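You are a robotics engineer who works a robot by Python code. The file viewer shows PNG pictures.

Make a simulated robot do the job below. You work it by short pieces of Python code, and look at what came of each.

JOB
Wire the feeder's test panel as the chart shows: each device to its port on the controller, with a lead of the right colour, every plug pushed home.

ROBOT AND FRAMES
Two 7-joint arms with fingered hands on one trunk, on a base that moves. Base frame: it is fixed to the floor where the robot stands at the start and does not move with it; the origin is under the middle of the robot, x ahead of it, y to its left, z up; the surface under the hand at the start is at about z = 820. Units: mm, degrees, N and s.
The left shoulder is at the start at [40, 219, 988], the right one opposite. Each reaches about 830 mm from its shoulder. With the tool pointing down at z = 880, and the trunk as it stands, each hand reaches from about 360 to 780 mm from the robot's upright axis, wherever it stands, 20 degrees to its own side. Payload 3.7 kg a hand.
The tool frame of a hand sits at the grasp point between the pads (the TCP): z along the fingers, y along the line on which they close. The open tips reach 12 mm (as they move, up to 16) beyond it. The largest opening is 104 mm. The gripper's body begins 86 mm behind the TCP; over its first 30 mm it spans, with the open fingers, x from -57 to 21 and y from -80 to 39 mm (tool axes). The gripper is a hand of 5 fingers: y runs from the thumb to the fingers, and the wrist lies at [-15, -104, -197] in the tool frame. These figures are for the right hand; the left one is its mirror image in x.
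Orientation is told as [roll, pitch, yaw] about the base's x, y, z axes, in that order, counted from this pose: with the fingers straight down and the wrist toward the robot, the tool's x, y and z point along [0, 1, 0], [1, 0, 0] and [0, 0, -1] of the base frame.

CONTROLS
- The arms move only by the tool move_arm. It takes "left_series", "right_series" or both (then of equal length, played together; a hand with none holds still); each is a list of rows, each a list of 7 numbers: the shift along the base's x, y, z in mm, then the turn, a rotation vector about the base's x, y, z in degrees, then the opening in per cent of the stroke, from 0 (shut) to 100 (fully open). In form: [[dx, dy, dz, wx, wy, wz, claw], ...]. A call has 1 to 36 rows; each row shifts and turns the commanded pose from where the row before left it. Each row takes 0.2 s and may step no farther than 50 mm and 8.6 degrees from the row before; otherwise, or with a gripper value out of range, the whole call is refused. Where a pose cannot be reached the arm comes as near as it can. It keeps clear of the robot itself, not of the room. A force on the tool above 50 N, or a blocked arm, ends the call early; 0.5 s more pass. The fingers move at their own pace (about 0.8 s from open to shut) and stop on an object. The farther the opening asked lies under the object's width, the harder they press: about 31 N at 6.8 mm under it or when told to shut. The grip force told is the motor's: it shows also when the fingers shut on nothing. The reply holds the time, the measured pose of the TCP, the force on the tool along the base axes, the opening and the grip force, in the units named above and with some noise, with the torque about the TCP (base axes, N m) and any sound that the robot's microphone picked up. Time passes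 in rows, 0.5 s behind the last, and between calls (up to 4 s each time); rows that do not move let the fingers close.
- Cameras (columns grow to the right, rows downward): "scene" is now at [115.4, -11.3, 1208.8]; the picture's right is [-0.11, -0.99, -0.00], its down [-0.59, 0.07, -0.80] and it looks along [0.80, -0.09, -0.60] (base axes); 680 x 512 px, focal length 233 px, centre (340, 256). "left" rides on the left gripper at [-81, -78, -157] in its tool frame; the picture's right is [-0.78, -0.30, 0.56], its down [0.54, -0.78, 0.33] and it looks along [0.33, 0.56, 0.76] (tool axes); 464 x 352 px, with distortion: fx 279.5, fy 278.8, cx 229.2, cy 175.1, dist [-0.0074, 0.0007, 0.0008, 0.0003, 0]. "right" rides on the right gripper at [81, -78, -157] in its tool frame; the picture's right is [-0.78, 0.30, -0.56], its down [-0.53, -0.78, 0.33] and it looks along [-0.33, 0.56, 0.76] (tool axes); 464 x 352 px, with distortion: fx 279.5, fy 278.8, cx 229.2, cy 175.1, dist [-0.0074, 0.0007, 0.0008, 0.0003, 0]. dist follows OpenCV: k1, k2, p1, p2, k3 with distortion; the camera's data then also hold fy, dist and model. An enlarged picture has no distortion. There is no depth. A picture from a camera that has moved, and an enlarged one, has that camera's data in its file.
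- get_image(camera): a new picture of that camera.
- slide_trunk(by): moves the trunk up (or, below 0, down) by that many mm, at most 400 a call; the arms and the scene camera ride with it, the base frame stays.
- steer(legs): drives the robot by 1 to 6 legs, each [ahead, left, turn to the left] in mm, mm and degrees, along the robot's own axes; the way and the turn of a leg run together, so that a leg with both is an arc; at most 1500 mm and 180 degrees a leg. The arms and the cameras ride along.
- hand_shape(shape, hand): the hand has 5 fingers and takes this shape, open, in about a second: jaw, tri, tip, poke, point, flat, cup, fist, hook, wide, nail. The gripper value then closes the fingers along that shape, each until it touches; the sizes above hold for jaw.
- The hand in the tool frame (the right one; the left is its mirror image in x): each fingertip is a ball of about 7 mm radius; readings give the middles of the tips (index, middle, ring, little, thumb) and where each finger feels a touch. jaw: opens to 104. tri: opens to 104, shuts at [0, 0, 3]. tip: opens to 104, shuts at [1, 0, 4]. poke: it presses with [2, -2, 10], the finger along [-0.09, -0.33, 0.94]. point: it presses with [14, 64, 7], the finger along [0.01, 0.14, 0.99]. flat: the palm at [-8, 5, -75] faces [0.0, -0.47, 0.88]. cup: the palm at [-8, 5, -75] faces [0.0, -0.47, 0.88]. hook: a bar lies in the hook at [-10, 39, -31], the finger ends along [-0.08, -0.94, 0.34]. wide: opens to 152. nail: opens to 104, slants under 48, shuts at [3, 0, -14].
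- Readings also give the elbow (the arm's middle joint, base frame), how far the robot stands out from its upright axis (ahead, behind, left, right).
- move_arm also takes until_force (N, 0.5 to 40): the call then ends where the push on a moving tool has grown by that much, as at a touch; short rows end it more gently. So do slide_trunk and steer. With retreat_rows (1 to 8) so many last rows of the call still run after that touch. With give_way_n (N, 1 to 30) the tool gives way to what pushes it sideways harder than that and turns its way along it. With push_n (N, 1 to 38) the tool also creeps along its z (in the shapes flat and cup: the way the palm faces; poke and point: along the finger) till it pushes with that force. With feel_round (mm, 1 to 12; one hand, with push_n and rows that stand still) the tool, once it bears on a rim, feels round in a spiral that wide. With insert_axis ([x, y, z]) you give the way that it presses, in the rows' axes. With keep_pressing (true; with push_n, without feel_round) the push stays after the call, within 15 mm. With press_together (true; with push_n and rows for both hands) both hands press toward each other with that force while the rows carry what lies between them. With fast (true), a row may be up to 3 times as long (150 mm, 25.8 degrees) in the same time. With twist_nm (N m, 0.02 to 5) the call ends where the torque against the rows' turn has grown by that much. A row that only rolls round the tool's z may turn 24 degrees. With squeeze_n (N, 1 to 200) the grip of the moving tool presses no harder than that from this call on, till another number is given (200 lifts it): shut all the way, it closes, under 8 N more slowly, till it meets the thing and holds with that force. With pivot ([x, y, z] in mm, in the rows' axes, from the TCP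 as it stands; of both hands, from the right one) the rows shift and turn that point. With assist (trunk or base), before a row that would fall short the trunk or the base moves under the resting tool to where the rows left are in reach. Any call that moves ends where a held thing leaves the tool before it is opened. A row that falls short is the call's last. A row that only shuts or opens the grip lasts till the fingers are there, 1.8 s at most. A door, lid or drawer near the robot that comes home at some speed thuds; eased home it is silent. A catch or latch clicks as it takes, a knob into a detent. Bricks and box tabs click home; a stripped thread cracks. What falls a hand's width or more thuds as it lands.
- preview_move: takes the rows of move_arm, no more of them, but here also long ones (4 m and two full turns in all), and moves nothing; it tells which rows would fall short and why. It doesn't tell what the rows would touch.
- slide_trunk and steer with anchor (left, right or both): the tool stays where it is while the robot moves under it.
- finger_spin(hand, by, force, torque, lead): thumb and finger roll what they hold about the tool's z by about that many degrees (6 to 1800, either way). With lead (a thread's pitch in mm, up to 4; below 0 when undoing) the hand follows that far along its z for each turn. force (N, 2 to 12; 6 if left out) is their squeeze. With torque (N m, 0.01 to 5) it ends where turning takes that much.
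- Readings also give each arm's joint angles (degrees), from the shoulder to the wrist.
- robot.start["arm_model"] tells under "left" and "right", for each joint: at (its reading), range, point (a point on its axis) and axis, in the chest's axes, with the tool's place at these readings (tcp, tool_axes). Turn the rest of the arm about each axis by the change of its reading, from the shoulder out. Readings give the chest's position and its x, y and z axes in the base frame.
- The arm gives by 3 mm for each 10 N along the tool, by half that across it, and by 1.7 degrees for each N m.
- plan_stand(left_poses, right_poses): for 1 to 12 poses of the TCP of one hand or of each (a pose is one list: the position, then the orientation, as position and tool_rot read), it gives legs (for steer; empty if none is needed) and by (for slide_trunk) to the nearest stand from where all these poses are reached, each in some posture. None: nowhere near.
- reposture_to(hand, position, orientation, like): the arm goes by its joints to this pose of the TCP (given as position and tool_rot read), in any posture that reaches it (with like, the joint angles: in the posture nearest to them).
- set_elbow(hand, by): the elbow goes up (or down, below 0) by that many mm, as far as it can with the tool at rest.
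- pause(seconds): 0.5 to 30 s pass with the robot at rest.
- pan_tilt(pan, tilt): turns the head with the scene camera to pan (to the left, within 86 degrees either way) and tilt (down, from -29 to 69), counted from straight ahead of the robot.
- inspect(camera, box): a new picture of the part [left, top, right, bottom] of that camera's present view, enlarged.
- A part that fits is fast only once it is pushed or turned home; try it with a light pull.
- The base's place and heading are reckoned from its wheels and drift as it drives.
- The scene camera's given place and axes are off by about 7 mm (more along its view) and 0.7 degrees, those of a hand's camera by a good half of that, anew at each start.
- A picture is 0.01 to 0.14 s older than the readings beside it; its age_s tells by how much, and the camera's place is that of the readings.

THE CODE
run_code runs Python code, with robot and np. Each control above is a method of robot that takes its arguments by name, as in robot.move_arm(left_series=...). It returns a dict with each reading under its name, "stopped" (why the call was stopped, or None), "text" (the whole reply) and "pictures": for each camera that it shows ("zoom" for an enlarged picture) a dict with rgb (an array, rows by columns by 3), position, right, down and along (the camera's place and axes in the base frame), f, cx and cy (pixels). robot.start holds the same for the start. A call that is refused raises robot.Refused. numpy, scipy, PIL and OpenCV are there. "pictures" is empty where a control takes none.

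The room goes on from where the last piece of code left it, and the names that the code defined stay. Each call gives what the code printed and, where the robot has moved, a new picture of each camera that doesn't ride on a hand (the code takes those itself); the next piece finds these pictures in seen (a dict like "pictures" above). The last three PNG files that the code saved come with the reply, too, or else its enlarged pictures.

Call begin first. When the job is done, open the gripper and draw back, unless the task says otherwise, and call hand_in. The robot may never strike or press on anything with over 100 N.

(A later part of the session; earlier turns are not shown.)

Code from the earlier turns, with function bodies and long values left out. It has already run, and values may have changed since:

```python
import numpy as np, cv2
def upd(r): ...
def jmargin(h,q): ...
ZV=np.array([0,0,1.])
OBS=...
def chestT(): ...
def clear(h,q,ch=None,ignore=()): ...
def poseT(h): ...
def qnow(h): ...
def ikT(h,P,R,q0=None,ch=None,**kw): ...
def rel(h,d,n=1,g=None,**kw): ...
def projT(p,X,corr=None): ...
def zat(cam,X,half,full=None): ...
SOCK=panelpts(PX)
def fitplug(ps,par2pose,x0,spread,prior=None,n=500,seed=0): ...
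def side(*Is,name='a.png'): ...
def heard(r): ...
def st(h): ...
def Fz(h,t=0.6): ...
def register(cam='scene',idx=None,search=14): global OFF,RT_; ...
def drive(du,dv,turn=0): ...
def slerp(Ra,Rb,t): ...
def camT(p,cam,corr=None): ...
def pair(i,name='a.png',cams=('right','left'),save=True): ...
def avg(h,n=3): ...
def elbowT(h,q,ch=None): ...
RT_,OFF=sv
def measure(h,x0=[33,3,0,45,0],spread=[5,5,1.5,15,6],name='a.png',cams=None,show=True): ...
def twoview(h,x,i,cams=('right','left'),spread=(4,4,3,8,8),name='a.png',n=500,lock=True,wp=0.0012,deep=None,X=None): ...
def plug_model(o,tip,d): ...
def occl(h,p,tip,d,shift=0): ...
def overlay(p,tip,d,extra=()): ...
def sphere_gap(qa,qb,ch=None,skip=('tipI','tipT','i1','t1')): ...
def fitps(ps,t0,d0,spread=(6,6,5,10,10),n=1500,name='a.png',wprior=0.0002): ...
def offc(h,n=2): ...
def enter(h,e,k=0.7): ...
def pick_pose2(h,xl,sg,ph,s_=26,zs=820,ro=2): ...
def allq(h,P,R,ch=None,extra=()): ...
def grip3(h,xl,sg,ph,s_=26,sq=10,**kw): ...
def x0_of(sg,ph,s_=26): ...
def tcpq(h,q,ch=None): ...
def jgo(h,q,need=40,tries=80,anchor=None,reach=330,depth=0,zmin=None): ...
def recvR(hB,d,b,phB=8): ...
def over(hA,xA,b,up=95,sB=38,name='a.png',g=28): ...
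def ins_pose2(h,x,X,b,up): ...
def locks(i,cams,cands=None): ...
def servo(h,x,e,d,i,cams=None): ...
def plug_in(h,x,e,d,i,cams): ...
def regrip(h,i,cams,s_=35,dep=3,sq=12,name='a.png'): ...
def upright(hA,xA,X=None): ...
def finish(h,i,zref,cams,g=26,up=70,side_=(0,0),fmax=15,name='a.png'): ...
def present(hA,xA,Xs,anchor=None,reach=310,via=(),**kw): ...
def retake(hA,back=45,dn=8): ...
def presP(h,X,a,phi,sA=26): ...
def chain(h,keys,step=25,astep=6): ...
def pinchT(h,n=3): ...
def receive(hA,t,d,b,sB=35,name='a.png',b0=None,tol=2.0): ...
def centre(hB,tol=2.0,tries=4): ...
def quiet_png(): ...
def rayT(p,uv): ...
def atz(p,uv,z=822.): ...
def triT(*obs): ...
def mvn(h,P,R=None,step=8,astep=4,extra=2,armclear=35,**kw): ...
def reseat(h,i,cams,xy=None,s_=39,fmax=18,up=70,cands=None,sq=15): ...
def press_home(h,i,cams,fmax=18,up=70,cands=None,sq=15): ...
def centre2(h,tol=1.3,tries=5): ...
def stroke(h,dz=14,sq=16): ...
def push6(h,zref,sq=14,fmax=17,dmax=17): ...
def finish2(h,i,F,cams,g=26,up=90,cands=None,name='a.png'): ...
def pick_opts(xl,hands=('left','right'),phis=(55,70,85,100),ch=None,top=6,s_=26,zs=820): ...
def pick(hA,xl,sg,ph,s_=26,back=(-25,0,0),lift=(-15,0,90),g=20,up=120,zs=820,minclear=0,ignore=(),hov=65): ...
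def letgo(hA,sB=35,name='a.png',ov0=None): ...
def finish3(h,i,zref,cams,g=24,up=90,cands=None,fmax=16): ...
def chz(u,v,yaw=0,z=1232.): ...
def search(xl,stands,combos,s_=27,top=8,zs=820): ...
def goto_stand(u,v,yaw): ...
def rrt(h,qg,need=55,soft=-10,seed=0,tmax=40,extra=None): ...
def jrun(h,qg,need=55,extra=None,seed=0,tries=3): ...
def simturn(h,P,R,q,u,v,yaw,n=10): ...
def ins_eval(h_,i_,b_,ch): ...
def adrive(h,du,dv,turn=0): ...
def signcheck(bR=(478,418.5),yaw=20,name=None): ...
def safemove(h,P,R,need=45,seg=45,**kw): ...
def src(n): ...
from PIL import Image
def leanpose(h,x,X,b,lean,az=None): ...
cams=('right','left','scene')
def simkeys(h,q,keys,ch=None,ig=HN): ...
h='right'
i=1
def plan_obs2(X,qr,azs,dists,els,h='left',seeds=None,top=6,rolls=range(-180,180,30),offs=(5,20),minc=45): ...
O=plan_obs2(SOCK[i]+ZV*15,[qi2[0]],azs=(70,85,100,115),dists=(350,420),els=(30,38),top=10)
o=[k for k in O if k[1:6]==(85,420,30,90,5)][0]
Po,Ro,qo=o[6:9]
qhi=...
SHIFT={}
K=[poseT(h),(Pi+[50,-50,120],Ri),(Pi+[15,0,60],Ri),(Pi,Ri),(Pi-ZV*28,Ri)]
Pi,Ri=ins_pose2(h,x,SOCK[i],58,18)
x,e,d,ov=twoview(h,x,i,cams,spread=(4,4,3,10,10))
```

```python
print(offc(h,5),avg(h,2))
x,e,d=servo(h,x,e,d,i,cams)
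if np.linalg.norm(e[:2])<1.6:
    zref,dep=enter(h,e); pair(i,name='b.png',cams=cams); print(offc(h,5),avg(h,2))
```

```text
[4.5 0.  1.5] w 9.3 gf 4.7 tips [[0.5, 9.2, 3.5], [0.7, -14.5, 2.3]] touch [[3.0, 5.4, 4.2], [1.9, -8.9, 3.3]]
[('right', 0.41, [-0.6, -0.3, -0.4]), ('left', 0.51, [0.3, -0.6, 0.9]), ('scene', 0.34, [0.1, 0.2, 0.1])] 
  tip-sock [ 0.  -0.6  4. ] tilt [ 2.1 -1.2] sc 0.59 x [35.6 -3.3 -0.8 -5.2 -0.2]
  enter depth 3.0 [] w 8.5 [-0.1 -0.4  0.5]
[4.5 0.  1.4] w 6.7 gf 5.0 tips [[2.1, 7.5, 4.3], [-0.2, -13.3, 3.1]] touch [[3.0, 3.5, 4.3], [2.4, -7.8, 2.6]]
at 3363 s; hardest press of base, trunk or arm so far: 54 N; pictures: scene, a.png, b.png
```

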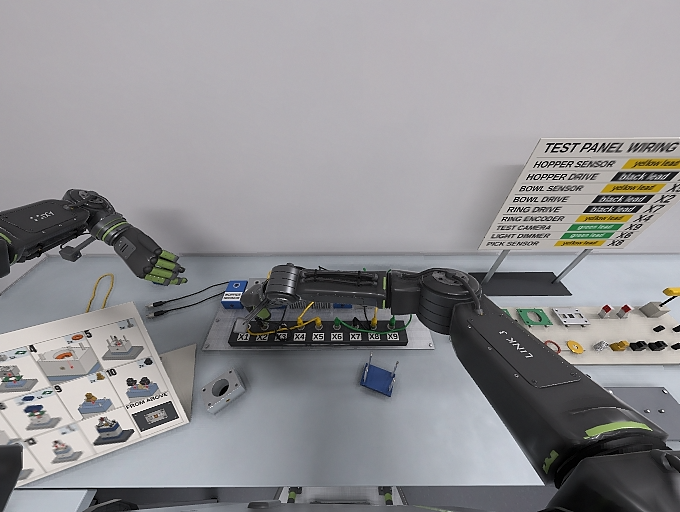

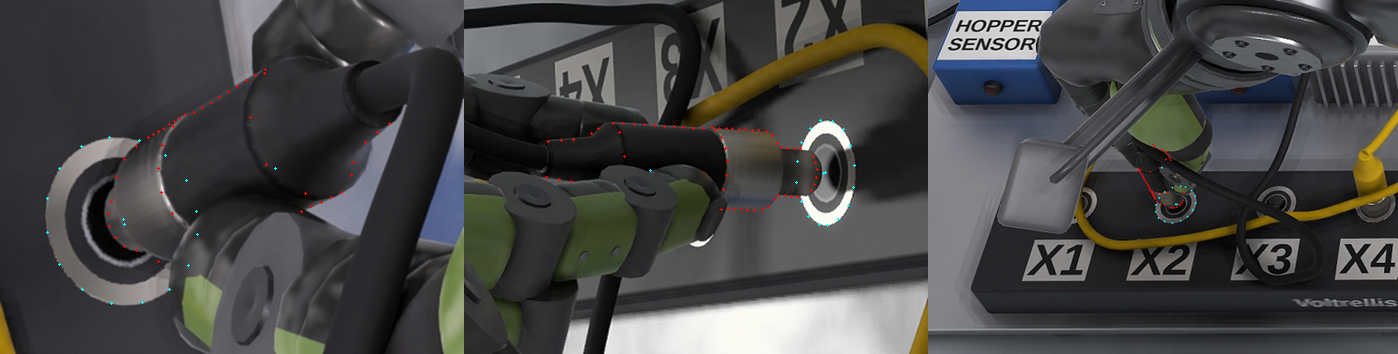

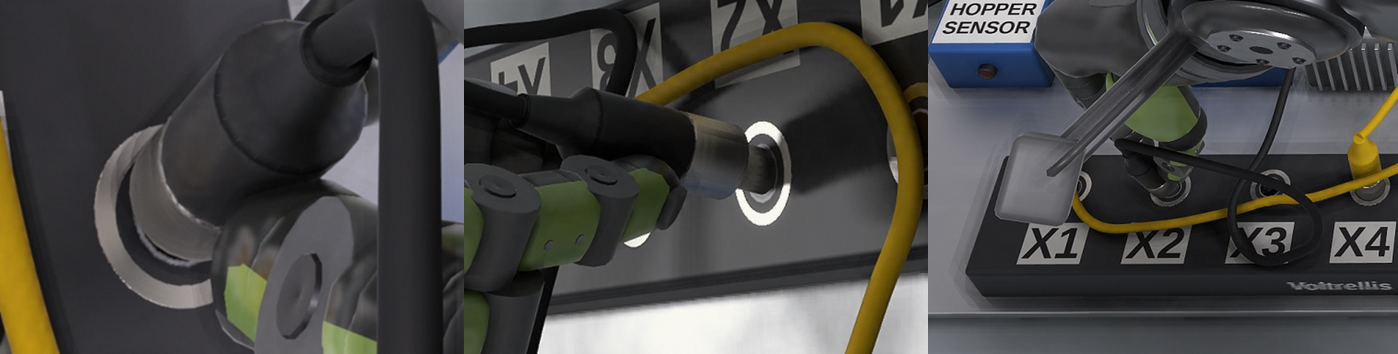

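```python
def fitstand2(i,cams,dep=2,sp=18,h=None,name='a.png',y0=None):
    X=SOCK[i]; ps=[]
    for c in cams:
        p=zat(c,[X,X+ZV*45],18); p['shift']=SHIFT.get((c,i),np.zeros(3)).copy(); ps.append(p)
    def par(y):
        d=np.array([np.tan(np.radians(y[3])),np.tan(np.radians(y[4])),-1]); d/=np.linalg.norm(d); return X+[y[0],y[1],0]+d*y[2],d
    y0=[0,0,dep,0,0] if y0 is None else y0
    for p in ps:
        o,_=camT(p,p['cam']); E,_,Cp=plug_model(o,*par(y0))
        if h: occl(h,p,*par(y0),SHIFT.get((h,i),np.zeros(3)))
        else: p['w']=(np.ones(len(E)),np.ones(len(Cp)))
        p['w'][0][E[:,2]<X[2]+0.5]=0
    y,sc=fitplug(ps,par,y0,[1.5,1.5,3,sp,sp],n=1500,prior=lambda y:0.005*(y[0]**2+y[1]**2))
    if name: side(*[overlay(p,*par(y)) for p in ps],name=name)
    print('standing',y,round(sc/len(ps),2)); return y,par(y)
y,(t,d)=fitstand2(i,cams,h=h,y0=[0,0,1,10,-8]); print(avg(h,1))
```

```text
standing [-0.7 -1.2  1.8 10.6 -5.2] 0.54
w 6.7 gf 4.7 tips [[2.1, 7.5, 4.3], [-0.2, -13.3, 3.1]] touch [[3.5, 1.9, 4.7], [3.3, -7.9, 2.9]]
at 3364 s; hardest press of base, trunk or arm so far: 54 N; pictures: scene, a.png
```

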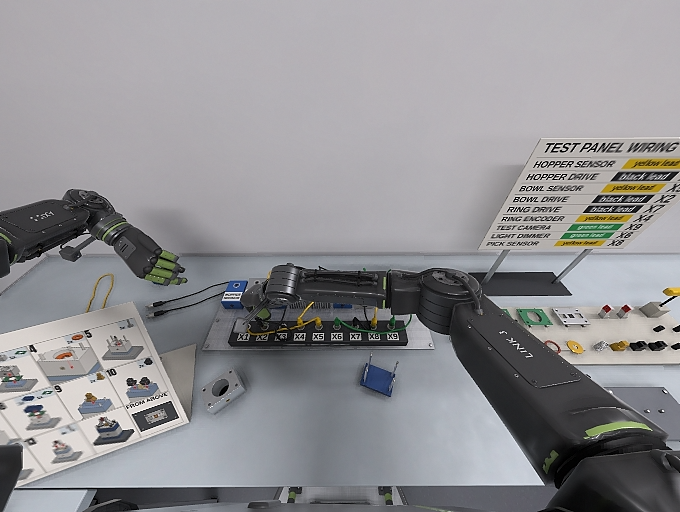

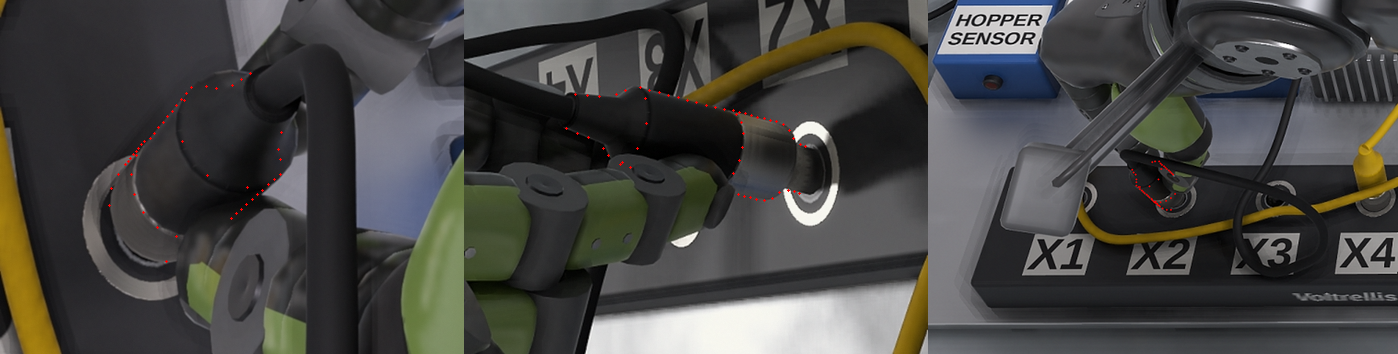

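```python
rel(h,[6.5,-3.0,-1.0],n=5); r=rel(h,[0,0,-2.5],n=2); print(RT_.T@np.array(r[h+'_wrist_force']),heard(r))
y,(t,d)=fitstand2(i,cams,h=h,y0=[0,0,2,0,0],sp=12); print(avg(h,1),Fz(h,.5))
```

```text
[ 0.5 -0.4  0.1] []
standing [ 0.9 -2.4  0.7 18.4 11.2] 0.47
w 0.0 gf 9.6 tips [[1.7, 3.2, 3.4], [-1.7, -5.9, 2.7]] touch None [-0.3 -0.1 -0.2]
at 3368 s; hardest press of base, trunk or arm so far: 54 N; pictures: scene, a.png
```

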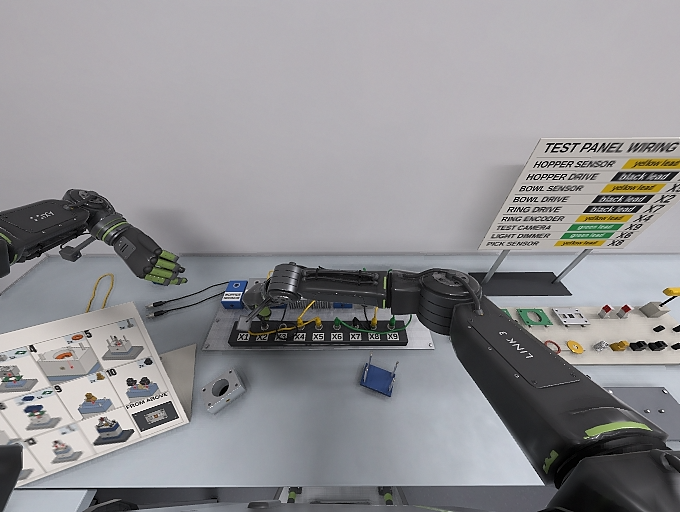

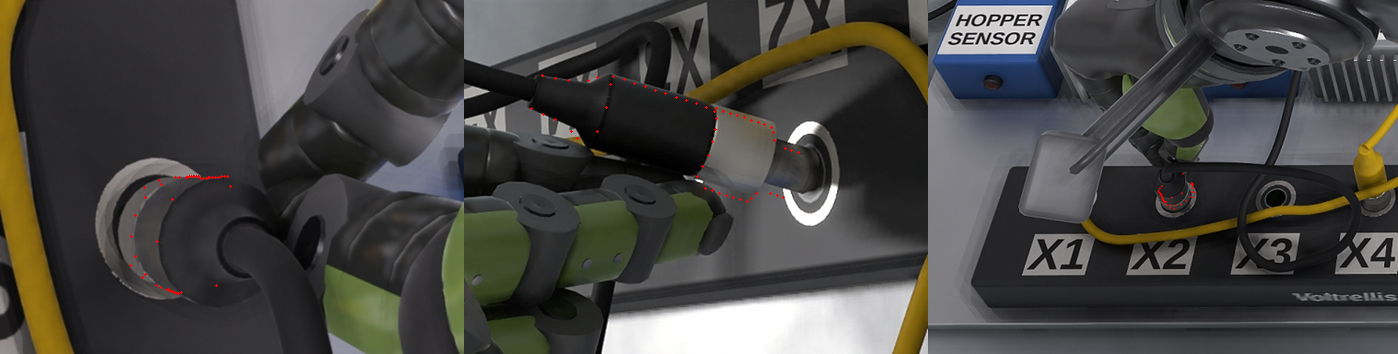

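```python
rel(h,[12,-2,4],n=4)
y,(t,d)=fitstand2(i,cams,h=None,y0=[0,0,1,18,10],sp=8)
print(t-SOCK[i],d)
C=np.array([0.5,0,3.4])
for b in (95,105,115):
    R=recvR(h,d,b,0); P=t-d*33-R@C; q,e=ikT(h,P,R,qnow(h)); R2=recvR(h,-ZV,b,0); P2=SOCK[i]+ZV*23-R2@C; q2,e2=ikT(h,P2,R2,q)
    print(b,np.round(q),round(e,1),jmargin(h,q),clear(h,q,ignore=['ctrl']),np.round(q2),round(e2,1),clear(h,q2,ignore=['ctrl']),sphere_gap(qnow('left'),q))
Image.fromarray(zat('scene',SOCK[i]+ZV*25,75)['rgb']).save('b.png')
```

```text
standing [-0.9  0.1 17.2 30.4 11.7] 0.44
[  7.7   3.1 -14.6] [ 0.5  0.2 -0.8]
95 [  68.    3. -104.   89.   24.  -32.   16.] 0.1 25.553727339212113 (34.1, 'tipT', 'plate') [  80.  -10. -108.   60.  113.  -38.  -38.] 0.0 (46.6, 'tipT', 'plate') (173, 'tipI', 'c3')
105 [  73.    1. -106.   86.   42.  -28.   -4.] 0.0 23.760239396651894 (34.2, 't2', 'plug3') [  78.  -12. -104.   53.  118.  -47.  -55.] 0.1 (46.6, 'tipT', 'plate') (166, 'tipI', 'c3')
115 [  77.   -2. -109.   82.   64.  -27.  -28.] 0.0 21.169589337245444 (35.3, 't2', 'plug3') [  75.  -16. -100.   43.  120.  -58.  -69.] 0.1 (46.7, 'tipT', 'plate') (162, 'tipI', 'c3')
at 3370 s; hardest press of base, trunk or arm so far: 54 N; pictures: scene, a.png, b.png
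```

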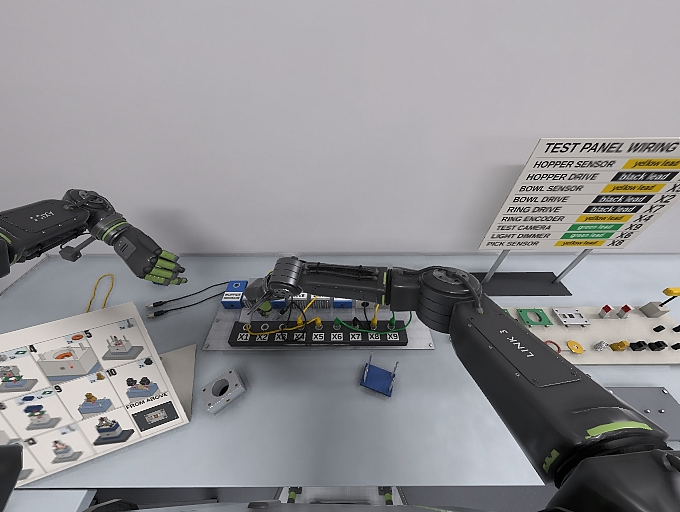

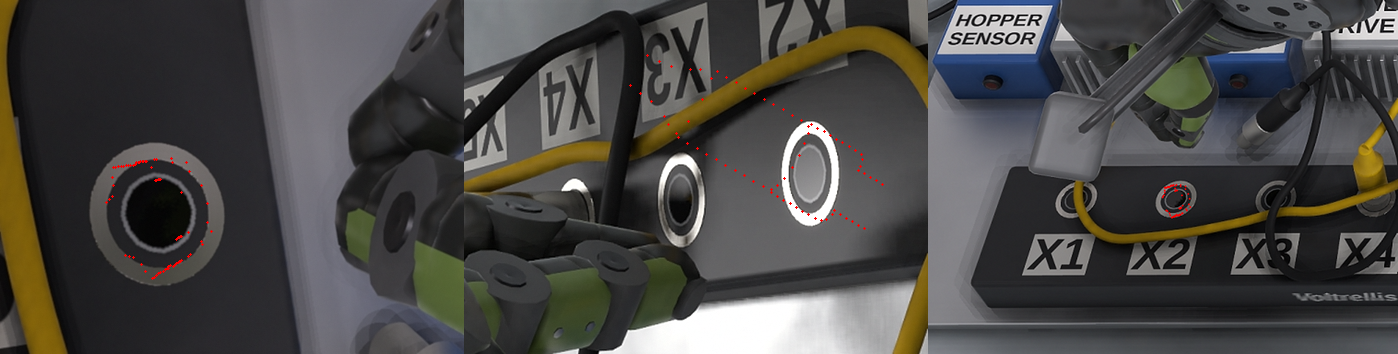

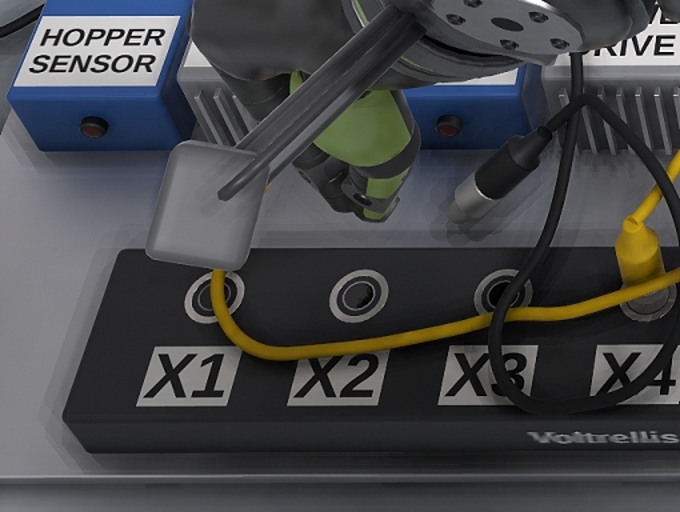

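```python
rel(h,[0,0,110],n=6); rel(h,[0,0,0],g=26,squeeze_n=18); P,R=poseT(h); mvn(h,P+[60,-110,90],R,step=20); st(h)
z=zat('scene',[750,235,840],75); z3=zat('left',[750,235,840],75); z4=zat('right',[750,235,840],75)
Image.fromarray(z['rgb']).save('a.png'); side(z3['rgb'],z4['rgb'],name='b.png')
for k in ('plate','ctrl','dev2','dev3'): print(k,OBS[k])
```

```text
right T [ 774.9  178.1 1090.1] F [ 1.1  0.6 -1.1] w 29.5 gf 0.1 q [ 90  13 -80  83  83 -63  14] clr (159.2, 'tipI', 'plug12') []
plate (array([751. , 139. , 822.8]), array([110. , 311. ,   2.8]), array([[1., 0., 0.],
       [0., 1., 0.],
       [0., 0., 1.]]))
ctrl (array([684. , 142.5, 838.5]), array([ 36. , 237.5,  18.5]), array([[1., 0., 0.],
       [0., 1., 0.],
       [0., 0., 1.]]))
dev2 (array([809. , 277.2, 843.3]), array([41.5, 28. , 23.3]), array([[1., 0., 0.],
       [0., 1., 0.],
       [0., 0., 1.]]))
dev3 (array([809.4, 210. , 849.4]), array([41.5, 28. , 29.4]), array([[1., 0., 0.],
       [0., 1., 0.],
       [0., 0., 1.]]))
at 3375 s; hardest press of base, trunk or arm so far: 54 N; pictures: scene, a.png, b.png
```

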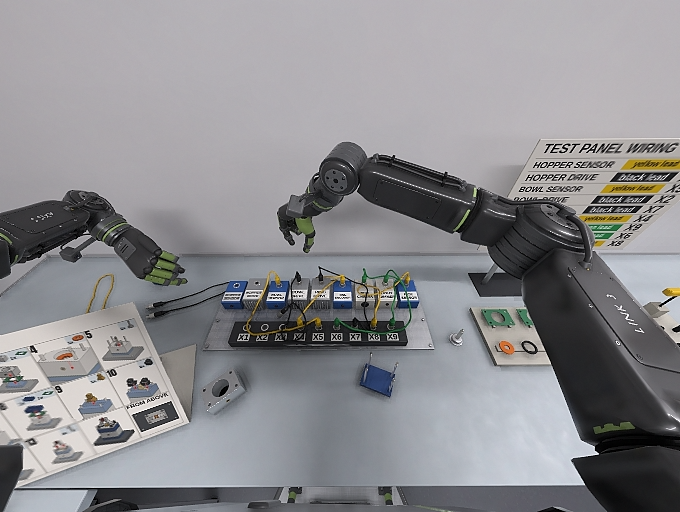

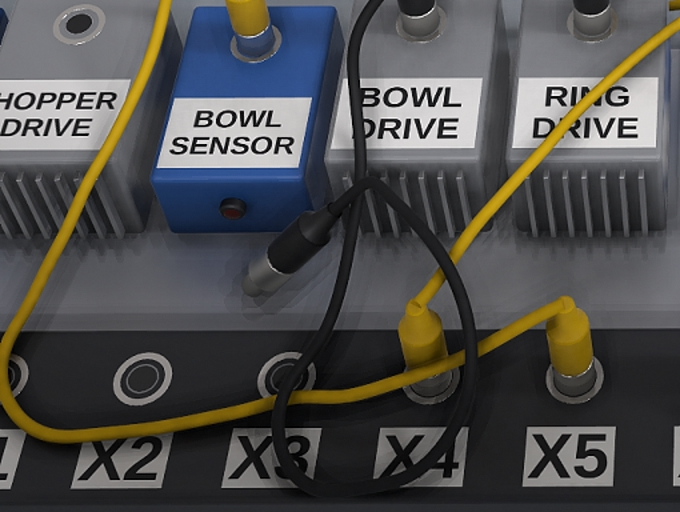

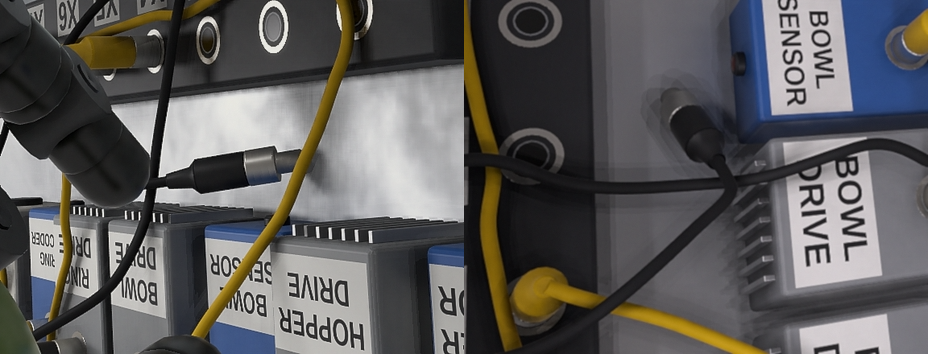

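```python
s4=z4['rgb'].shape; print(z3['rgb'].shape,s4)
tp=triT((z,(250,289)),(z3,(297,159)),(z4,(668-464,95))); tl=triT((z,(335,208)),(z3,(166,181)),(z4,(718-464,161))); print(tp,tl,np.linalg.norm(tp-tl))
d0=(tp-tl)/np.linalg.norm(tp-tl)
ps=[zat(c,tp-d0*30,42) for c in ('scene','left','right')]
t,d,ov=fitps(ps,tp,d0,spread=(3,3,3,6,6)); print(t,d,np.degrees(np.arctan2(d[1],d[0])),np.degrees(np.arcsin(-d[2])))
print('cross',triT((z,(367,180)),(z4,(732-464,185))))
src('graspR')
```

```text
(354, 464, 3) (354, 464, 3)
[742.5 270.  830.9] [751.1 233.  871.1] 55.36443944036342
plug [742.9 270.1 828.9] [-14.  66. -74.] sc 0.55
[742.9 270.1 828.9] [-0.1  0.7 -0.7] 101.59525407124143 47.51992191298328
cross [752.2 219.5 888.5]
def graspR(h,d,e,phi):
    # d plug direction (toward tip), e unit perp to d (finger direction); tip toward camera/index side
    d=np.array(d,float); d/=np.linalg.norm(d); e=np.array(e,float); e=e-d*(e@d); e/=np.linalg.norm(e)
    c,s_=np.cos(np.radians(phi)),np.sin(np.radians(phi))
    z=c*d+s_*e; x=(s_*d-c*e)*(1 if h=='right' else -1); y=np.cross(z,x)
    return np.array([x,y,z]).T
at 3375 s; hardest press of base, trunk or arm so far: 54 N; pictures: a.png
```

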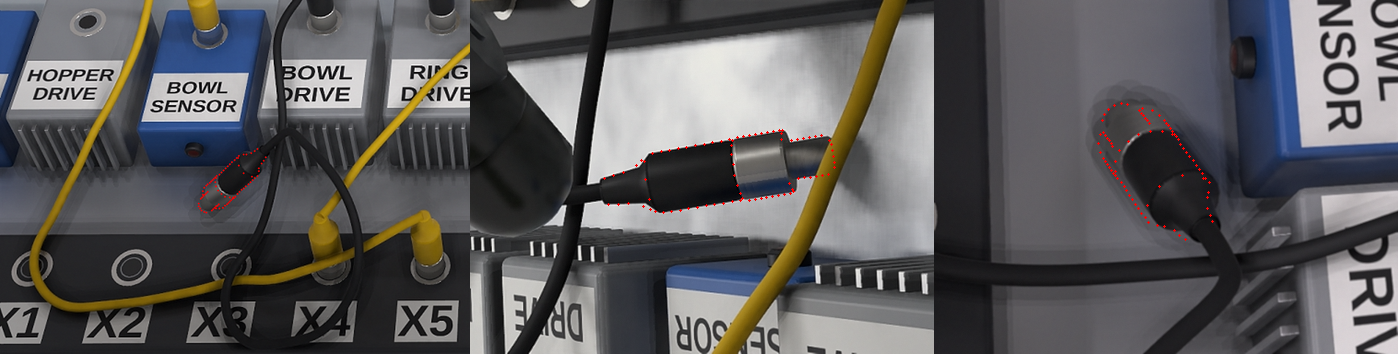

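```python
def tripoly(pa,A,pb,Bp,n=200):
    Bp=np.array(Bp,float); s=np.r_[0,np.cumsum(np.linalg.norm(np.diff(Bp,axis=0),axis=1))]; ss=np.linspace(0,s[-1],n); Bs=np.c_[np.interp(ss,s,Bp[:,0]),np.interp(ss,s,Bp[:,1])]
    rb=[rayT(pb,uv) for uv in Bs]; out=[]
    for uv in A:
        o,v=rayT(pa,uv); ds=[abs((o2-o)@np.cross(v,v2))/np.linalg.norm(np.cross(v,v2)) for o2,v2 in rb]; k=int(np.argmin(ds))
        out.append(np.r_[triT((pa,uv),(pb,Bs[k])),ds[k]])
    return np.array(out)
zs_=zat('scene',[725,200,895],60); zr_=zat('right',[725,200,895],60); zl_=zat('left',[725,200,895],60)
Image.fromarray(zs_['rgb']).save('a.png'); Image.fromarray(zr_['rgb']).resize((928,708)).save('b.png'); Image.fromarray(zl_['rgb']).save('c.png')
print(camT(zs_,'scene')[0],camT(zr_,'right')[0],camT(zl_,'left')[0])
```

```text
[ 373.5   80.  1455.3] [ 670.5  149.8 1251.2] [ 728.8  649.2 1090.1]
at 3375 s; hardest press of base, trunk or arm so far: 54 N; pictures: a.png, b.png, c.png
```

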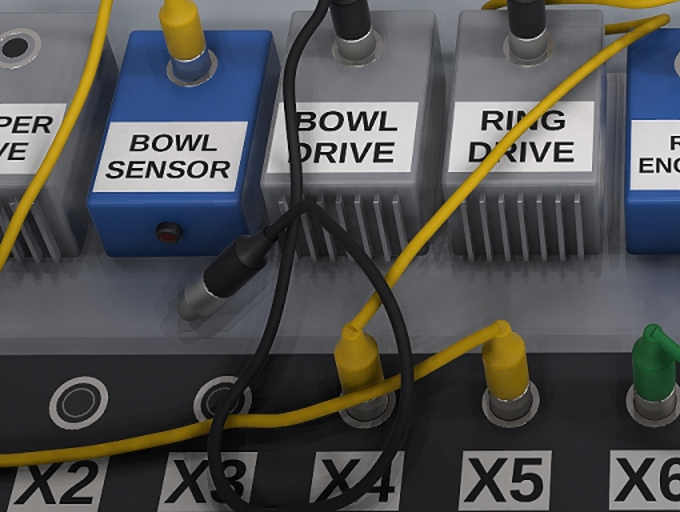

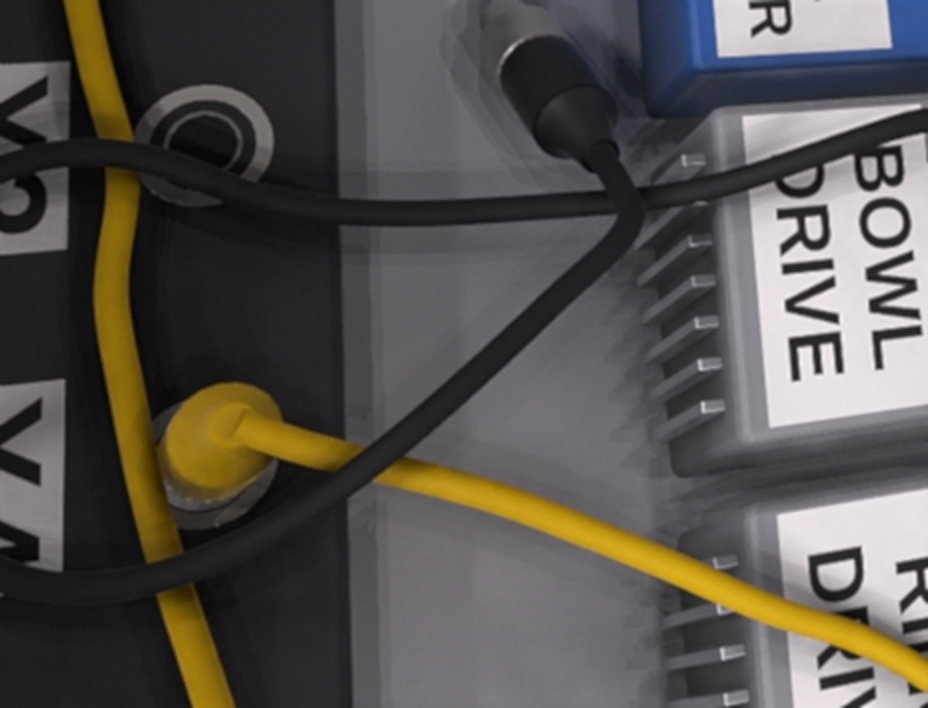

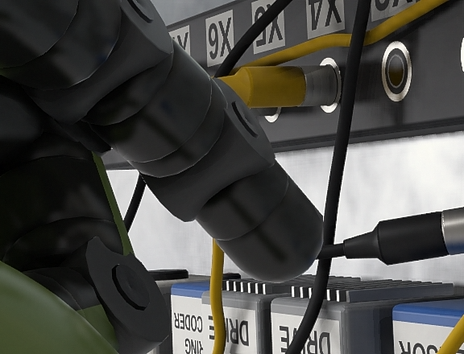

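```python
A=[(305,206),(322,214),(340,228),(358,250),(374,276),(389,302),(400,330),(406,365),(405,410)]
Bp=np.array([(628,190),(630,222),(600,260),(550,310),(490,365),(430,420),(365,468),(290,522),(200,565),(110,588),(20,585)])/2
Cc=tripoly(zs_,A,zr_,Bp); print(np.round(Cc,1))
A2=[(295,150),(296,200),(285,270),(270,330),(245,385),(222,420)]
Bp2=np.array([(920,120),(820,155),(720,188),(600,203),(450,211),(310,208),(220,180),(130,155),(50,155)])/2
print(np.round(tripoly(zs_,A2,zr_,Bp2),1))
A3=[(355,322),(385,288),(420,240),(470,180)]; Bp3=np.array([(240,425),(320,455),(420,478),(520,510),(650,562),(780,615),(920,680)])/2
print(np.round(tripoly(zs_,A3,zr_,Bp3),1))
```

```text
[[749.4 216.4 891.4   0.1]
 [740.8 208.  899.3   0. ]
 [731.  199.6 905.7   0. ]
 [722.2 192.3 905.7   0.1]
 [713.2 186.  903.9   0.1]
 [674.5 171.  952.    0. ]
 [689.9 174.1 909.1   0.1]
 [691.4 175.5 883.6   1. ]
 [683.7 176.2 867.3   0. ]]
[[757.6 217.9 913.8   0. ]
 [774.4 228.8 857.8   1. ]
 [751.8 230.9 845.4   0. ]
 [723.3 231.1 851.1   0.1]
 [700.9 236.  852.4   0.1]
 [686.8 241.5 853.9   0. ]]
[[698.3 191.1 899.7   0.1]
 [716.6 184.1 890.8   0.1]
 [736.6 174.3 889.6   0. ]
 [763.2 159.  887.5   0. ]]
at 3375 s; hardest press of base, trunk or arm so far: 54 N; pictures: none, as the robot has not moved
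```

```python
def ins_jm(h_,i_,b_,ch):
    R=recvR(h_,-ZV,b_,0); P=SOCK[i_]+ZV*26-R@[0,0,3.4]; best_=(-1,)
    for q0 in ([72,-4,-93,79,54,-52,33],[80,-10,-108,60,113,-38,-38]):
        q,e=ikT(h_,P,R,np.array(q0,float),ch,center=0.3)
        if e<1: best_=max(best_,(round(jmargin(h_,q)),))
    return best_[0]
def pres_cl(X,a,ch):
    Pp,Rp=presP('left',X,a,-92); out=[]
    q,e=ikT('left',Pp,Rp,np.array([13,12,8,106,76,-51,39.]),ch); q2,e2=ikT('left',Pp-Rp[:,2]*45,Rp,q,ch)
    return round(min(jmargin('left',q),jmargin('left',q2))),round(min(clear('left',q,ch)[0],clear('left',q2,ch)[0])),clear('left',q2,ch)[2],round(max(e,e2))
for u,v,yw in [(265,20,0),(265,50,0),(265,0,12),(265,30,12),(265,60,12),(250,0,22),(250,40,22),(270,40,22),(230,40,0),(230,40,12)]:
    ch=chz(u,v,yw,1229)
    print((u,v,yw),'ins',[[ins_jm('right',k,b_,ch) for b_ in (55,75,95)] for k in (0,1,2)],'pres',[pres_cl(X,a,ch) for X,a in [((800,150,1055),-78),((780,110,1070),-70),((760,130,1070),-60)]])
```

```text
(265, 20, 0) ins [[-1, -1, -1], [6, 6, -1], [16, 16, 13]] pres [(34, 41, 'sign', 0), (24, 33, 'table', 0), (14, 36, 'table', 0)]
(265, 50, 0) ins [[-1, -1, -1], [12, 12, 8], [21, 22, 19]] pres [(31, 36, 'sign', 0), (23, 32, 'table', 0), (13, 38, 'table', 0)]
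(265, 0, 12) ins [[6, 7, -1], [17, 18, 15], [26, 28, 26]] pres [(29, 45, 'sign', 0), (24, 44, 'table', 0), (20, 42, 'table', 0)]
(265, 30, 12) ins [[13, 14, 11], [23, 24, 22], [32, 33, 32]] pres [(27, 42, 'sign', 0), (21, 43, 'table', 0), (16, 44, 'table', 0)]
(265, 60, 12) ins [[19, 20, 18], [28, 30, 28], [37, 39, 37]] pres [(24, 38, 'sign', 0), (17, 41, 'table', 0), (12, 47, 'table', 0)]
(250, 0, 22) ins [[20, 21, 19], [30, 31, 30], [39, 41, 40]] pres [(22, 47, 'sign', 0), (18, 63, 'table', 0), (16, 58, 'table', 0)]
(250, 40, 22) ins [[28, 30, 28], [37, 39, 38], [46, 48, 47]] pres [(18, 44, 'sign', 0), (14, 60, 'table', 0), (11, 59, 'table', 0)]
(270, 40, 22) ins [[27, 30, 29], [37, 39, 38], [43, 47, 48]] pres [(19, 44, 'sign', 0), (15, 52, 'table', 0), (12, 53, 'table', 0)]
(230, 40, 0) ins [[-1, -1, -1], [8, 7, -1], [18, 18, 13]] pres [(32, 39, 'sign', 0), (25, 40, 'table', 0), (19, 41, 'table', 0)]
(230, 40, 12) ins [[14, 14, 9], [24, 25, 21], [33, 34, 31]] pres [(25, 42, 'sign', 0), (19, 53, 'table', 0), (14, 53, 'table', 0)]
at 3375 s; hardest press of base, trunk or arm so far: 54 N; pictures: none, as the robot has not moved
```

```python
Pl,Rl=poseT('left'); mvn('left',Pl+[0,-20,100],Rl,step=15,armclear=50); mvn('left',Pl+[-10,-60,215],Rl,step=20,armclear=50); st('left')
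drive(-17,-80); st('left'); st('right')
ch=chz(250,4,22,1229); c,C=chestT()
for hh in ('left','right'): print(hh,[clear(hh,qnow(hh),chz(c[0],c[1],a,c[2]))  for a in (0,8,15,22)])
```

```text
left T [ 742.6  420.2 1222. ] F [ 0.2 -0.5 -0.1] w 27.2 gf 0.1 q [ 124   51 -122   54  -21  112   35] clr (169.2, 'tipI', 'sign') []
clear [(169.2, 'tipI', 'sign'), (158.1, 'tipI', 'plug12')]
None [] chest [ 248.9    3.4 1233.4]
left T [ 726.1  339.1 1221.5] F [-0.3 -0.2  0.7] w 27.2 gf 0.0 q [ 124   51 -122   54  -21  112   35] clr (191.1, 'fore', 'wall') []
right T [ 756.5   97.5 1090.6] F [ 0.1 -0.8 -0.8] w 29.5 gf 0.1 q [ 91  13 -81  83  84 -62  14] clr (163.9, 'tipI', 'plug13') []
left [(194.2, 'fore', 'wall'), (146.8, 'tipT', 'sign'), (126.2, 'tipT', 'sign'), (130.5, 'tipT', 'sign')]
right [(165.0, 'tipI', 'plug13'), (164.4, 'fore', 'chart'), (169.1, 'fore', 'chart'), (153.3, 'i2', 'sign')]
at 3382 s; hardest press of base, trunk or arm so far: 54 N; pictures: scene
```

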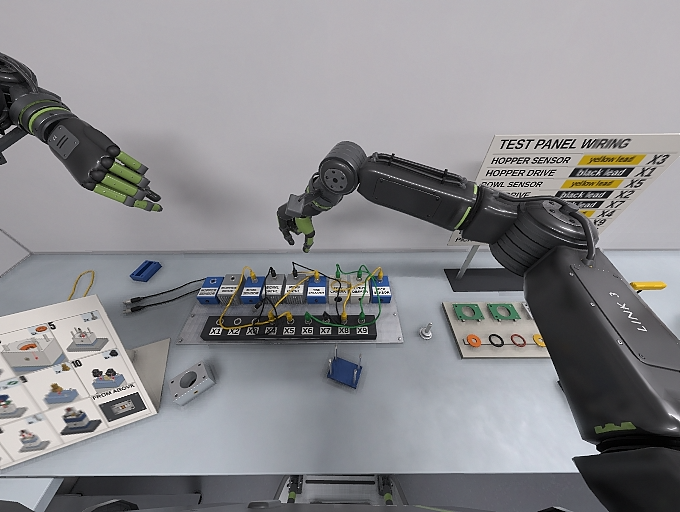

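```python
drive(0,0,22); upd(robot.pan_tilt(pan=0,tilt=47)); register(); c,C=chestT(); print(c,np.degrees(np.arctan2(C[1,0],C[0,0]))); st('left'); st('right')
Xc=np.array([736,204,901.]); C3=np.array([0.5,0,3.4])
for b in (105,118,131):
    R=recvR('right',-ZV,b,0); P=Xc-R@C3; q,e=ikT('right',P,R,qnow('right')); P2=np.array([790,130,1160.]); q2,e2=ikT('right',P2,R,q)
    print(b,np.round(q),round(e,1),round(jmargin('right',q)),clear('right',q),np.round(q2),round(e2,1),clear('right',q2))
```

```text
clear [(124.6, 'tipT', 'sign'), (155.7, 'i2', 'sign')]
None [] chest [ 248.8    5.7 1234.1]
register n 4 shift [-0.6  1.7] rot 0.05 res 0.10
[ 248.6    6.8 1234.1] 21.57506128816148
left T [ 565.2  497.5 1222. ] F [-0.2 -0.  -0.4] w 27.2 gf 0.0 q [ 124   51 -122   54  -21  112   35] clr (128.6, 'tipT', 'sign') []
right T [ 682.9  282.5 1088.7] F [-0.8 -0.6  0.4] w 29.5 gf 0.1 q [ 91  13 -81  83  84 -62  14] clr (154.9, 'i2', 'sign') []
105 [ 71.  20. -83.  70.  97. -55. -43.] 0.0 43 (27.7, 'tipT', 'dev3') [ 94.  28. -73.  68. 111. -81. -41.] 0.0 (119.5, 'fore', 'wall')
118 [ 70.  16. -80.  61. 103. -64. -61.] 0.1 39 (24.6, 'tipT', 'dev3') [ 94.  23. -72.  58. 115. -90. -57.] 0.0 (98.9, 'fore', 'wall')
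131 [ 71.  11. -78.  51. 107. -74. -77.] 0.0 34 (22.2, 'tipT', 'dev3') [ 95.  18. -71.  48. 117. -99. -71.] 0.0 (81.4, 'fore', 'wall')
at 3387 s; hardest press of base, trunk or arm so far: 54 N; pictures: scene, 5884_zoom.png, 5885_zoom.png, 5886_zoom.png
```

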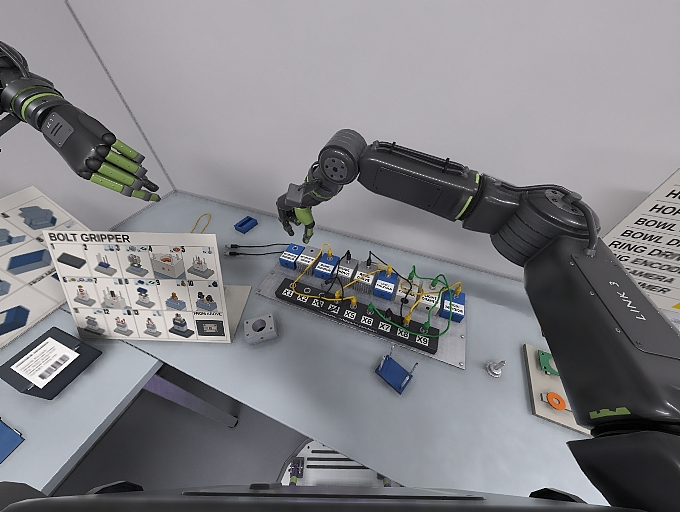

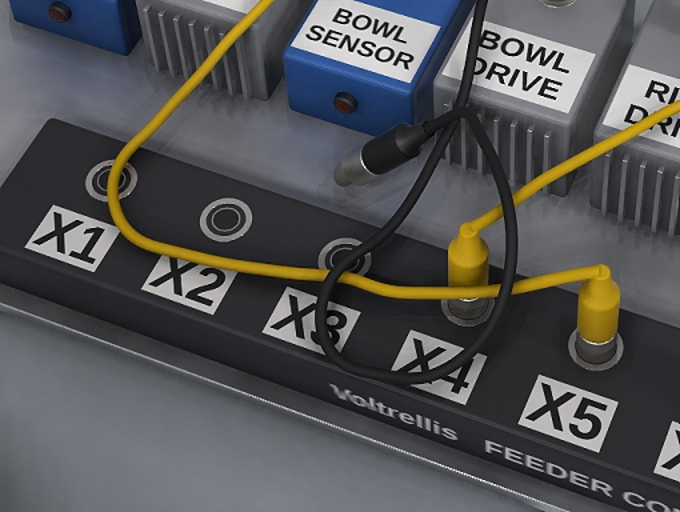

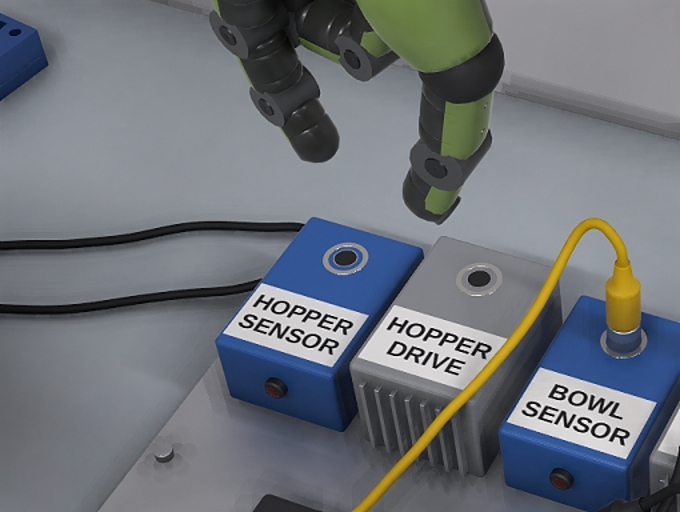

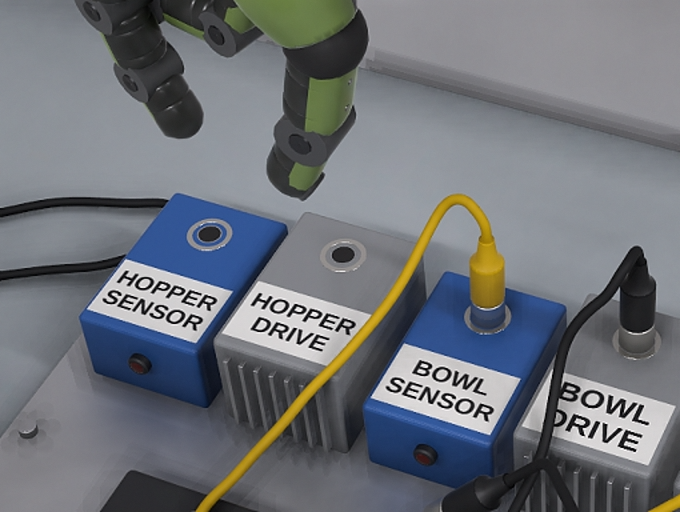

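```python
Xh=(780,110,1070); Pp,Rp=presP('left',Xh,-70,-92); qp,e=ikT('left',Pp,Rp,np.array([13,12,8,106,76,-51,39.])); print(np.round(qp),e,clear('left',qp),elbowT('left',qp))
Rd=pick_pose2('left',[930,245,76],-1,88)[1]
for K in ([(Pp-Rp[:,2]*60,Rp),(Pp+[-30,90,70],slerp(Rp,Rd,0.25)),(Pp+[-50,150,150],slerp(Rp,Rd,0.5)),(Pp+[-70,220,200],slerp(Rp,Rd,0.6))],
          [(Pp-Rp[:,2]*60,Rp),(Pp+[-50,80,90],slerp(Rp,Rd,0.1)),(Pp+[-80,130,190],slerp(Rp,Rd,0.2)),(Pp+[-90,220,230],slerp(Rp,Rd,0.2))]):
    for o_,k in zip(simkeys('left',qp,[(Pp,Rp)]+K,ig=()),K): print(np.round(k[0]),o_)
    print()
```

```text
[ 23.  -5. -16.  95.  61. -44.  42.] 0.15348920429784332 (67.0, 'fore', 'table') [347.4 243.  951.5]
[ 758.  170. 1094.] ([22, 1, -11, 98, 69, -48, 40], np.float64(0.0), 20, (66.0, 'fore', 'table'))
[ 749.  203. 1166.] ([42, 12, -14, 100, 66, -68, 47], np.float64(0.0), 27, (75.0, 'fore', 'table'))
[ 729.  263. 1246.] ([65, 20, -18, 90, 73, -88, 39], np.float64(0.0), 27, (94.9, 'fore', 'sign'))
[ 709.  333. 1296.] ([78, 25, -18, 78, 77, -98, 28], np.float64(0.0), 17, (129.7, 'fore', 'sign'))

[ 758.  170. 1094.] ([22, 1, -11, 98, 69, -48, 40], np.float64(0.0), 20, (66.0, 'fore', 'table'))
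[ 729.  193. 1186.] ([34, 8, -10, 108, 64, -63, 56], np.float64(0.0), 26, (70.6, 'fore', 'table'))
[ 699.  243. 1286.] ([52, 17, -6, 106, 72, -78, 62], np.float64(0.0), 33, (109.4, 'fore', 'table'))
[ 689.  333. 1326.] ([60, 24, 0, 93, 81, -85, 54], np.float64(0.0), 30, (120.4, 'fore', 'sign'))
at 3387 s; hardest press of base, trunk or arm so far: 54 N; pictures: none, as the robot has not moved
```

```python
h='right'; b=122; Rc_=recvR(h,-ZV,b,0); Pc_=Xc-Rc_@C3
mvn(h,Pc_+[20,-10,150],Rc_,step=20,astep=6,g=24); st(h)
qw=np.array([78,25,-18,78,77,-98,28.]); jrun('left',qw,need=80)
mvn(h,Pc_+[8,8,55],Rc_,step=12)
zr_=zat('right',Xc,45); zs_=zat('scene',Xc,50)
def mark(p,pts,col=(255,0,0)):
    from PIL import ImageDraw
    I=Image.fromarray(p['rgb']); D=ImageDraw.Draw(I)
    for uv in projT(p,np.array(pts,float)): D.ellipse([uv[0]-2,uv[1]-2,uv[0]+2,uv[1]+2],outline=col)
    return I
side(mark(zr_,Cc[:5,:3]),mark(zs_,Cc[:5,:3]),name='a.png')
```

```text
right T [ 758.2  195.2 1054.8] F [-0.1 -0.3  0.6] w 24.3 gf 0.1 q [ 83  16 -71  60 107 -81 -58] clr (125.9, 'fore', 'wall') []
  path [[78, 25, -18, 78, 77, -98, 28]]
left T [ 710.5  334.3 1298.8] F [-0.   0.3  0.2] w 27.2 gf 0.0 q [ 79  28 -22  78  81 -95  29] clr (165.0, 'fore', 'sign') []
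at 3399 s; hardest press of base, trunk or arm so far: 54 N; pictures: scene, a.png
```

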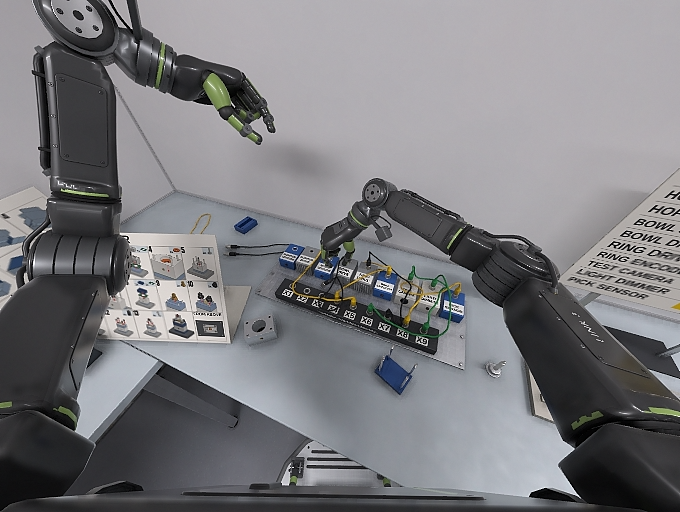

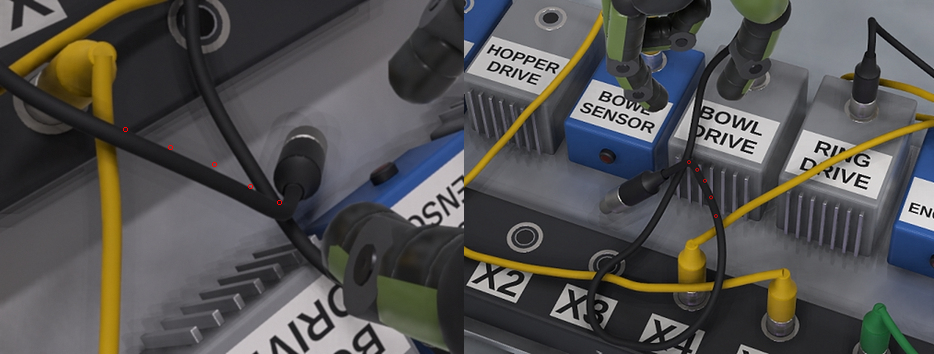

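```python
zl_=zat('left',Xc,55); print(camT(zl_,'left')[0],camT(zr_,'right')[0])
side(mark(zl_,Cc[:5,:3]).resize((928,708)),name='a.png'); side(mark(z4,Cc[:5,:3]).resize((928,708)),name='b.png'); side(mark(zr_,Cc[:5,:3]).resize((928,708)),name='c.png')
```

```text
[ 622.7  371.1 1461.8] [ 719.7  102.8 1118. ]
at 3399 s; hardest press of base, trunk or arm so far: 54 N; pictures: a.png, b.png, c.png
```

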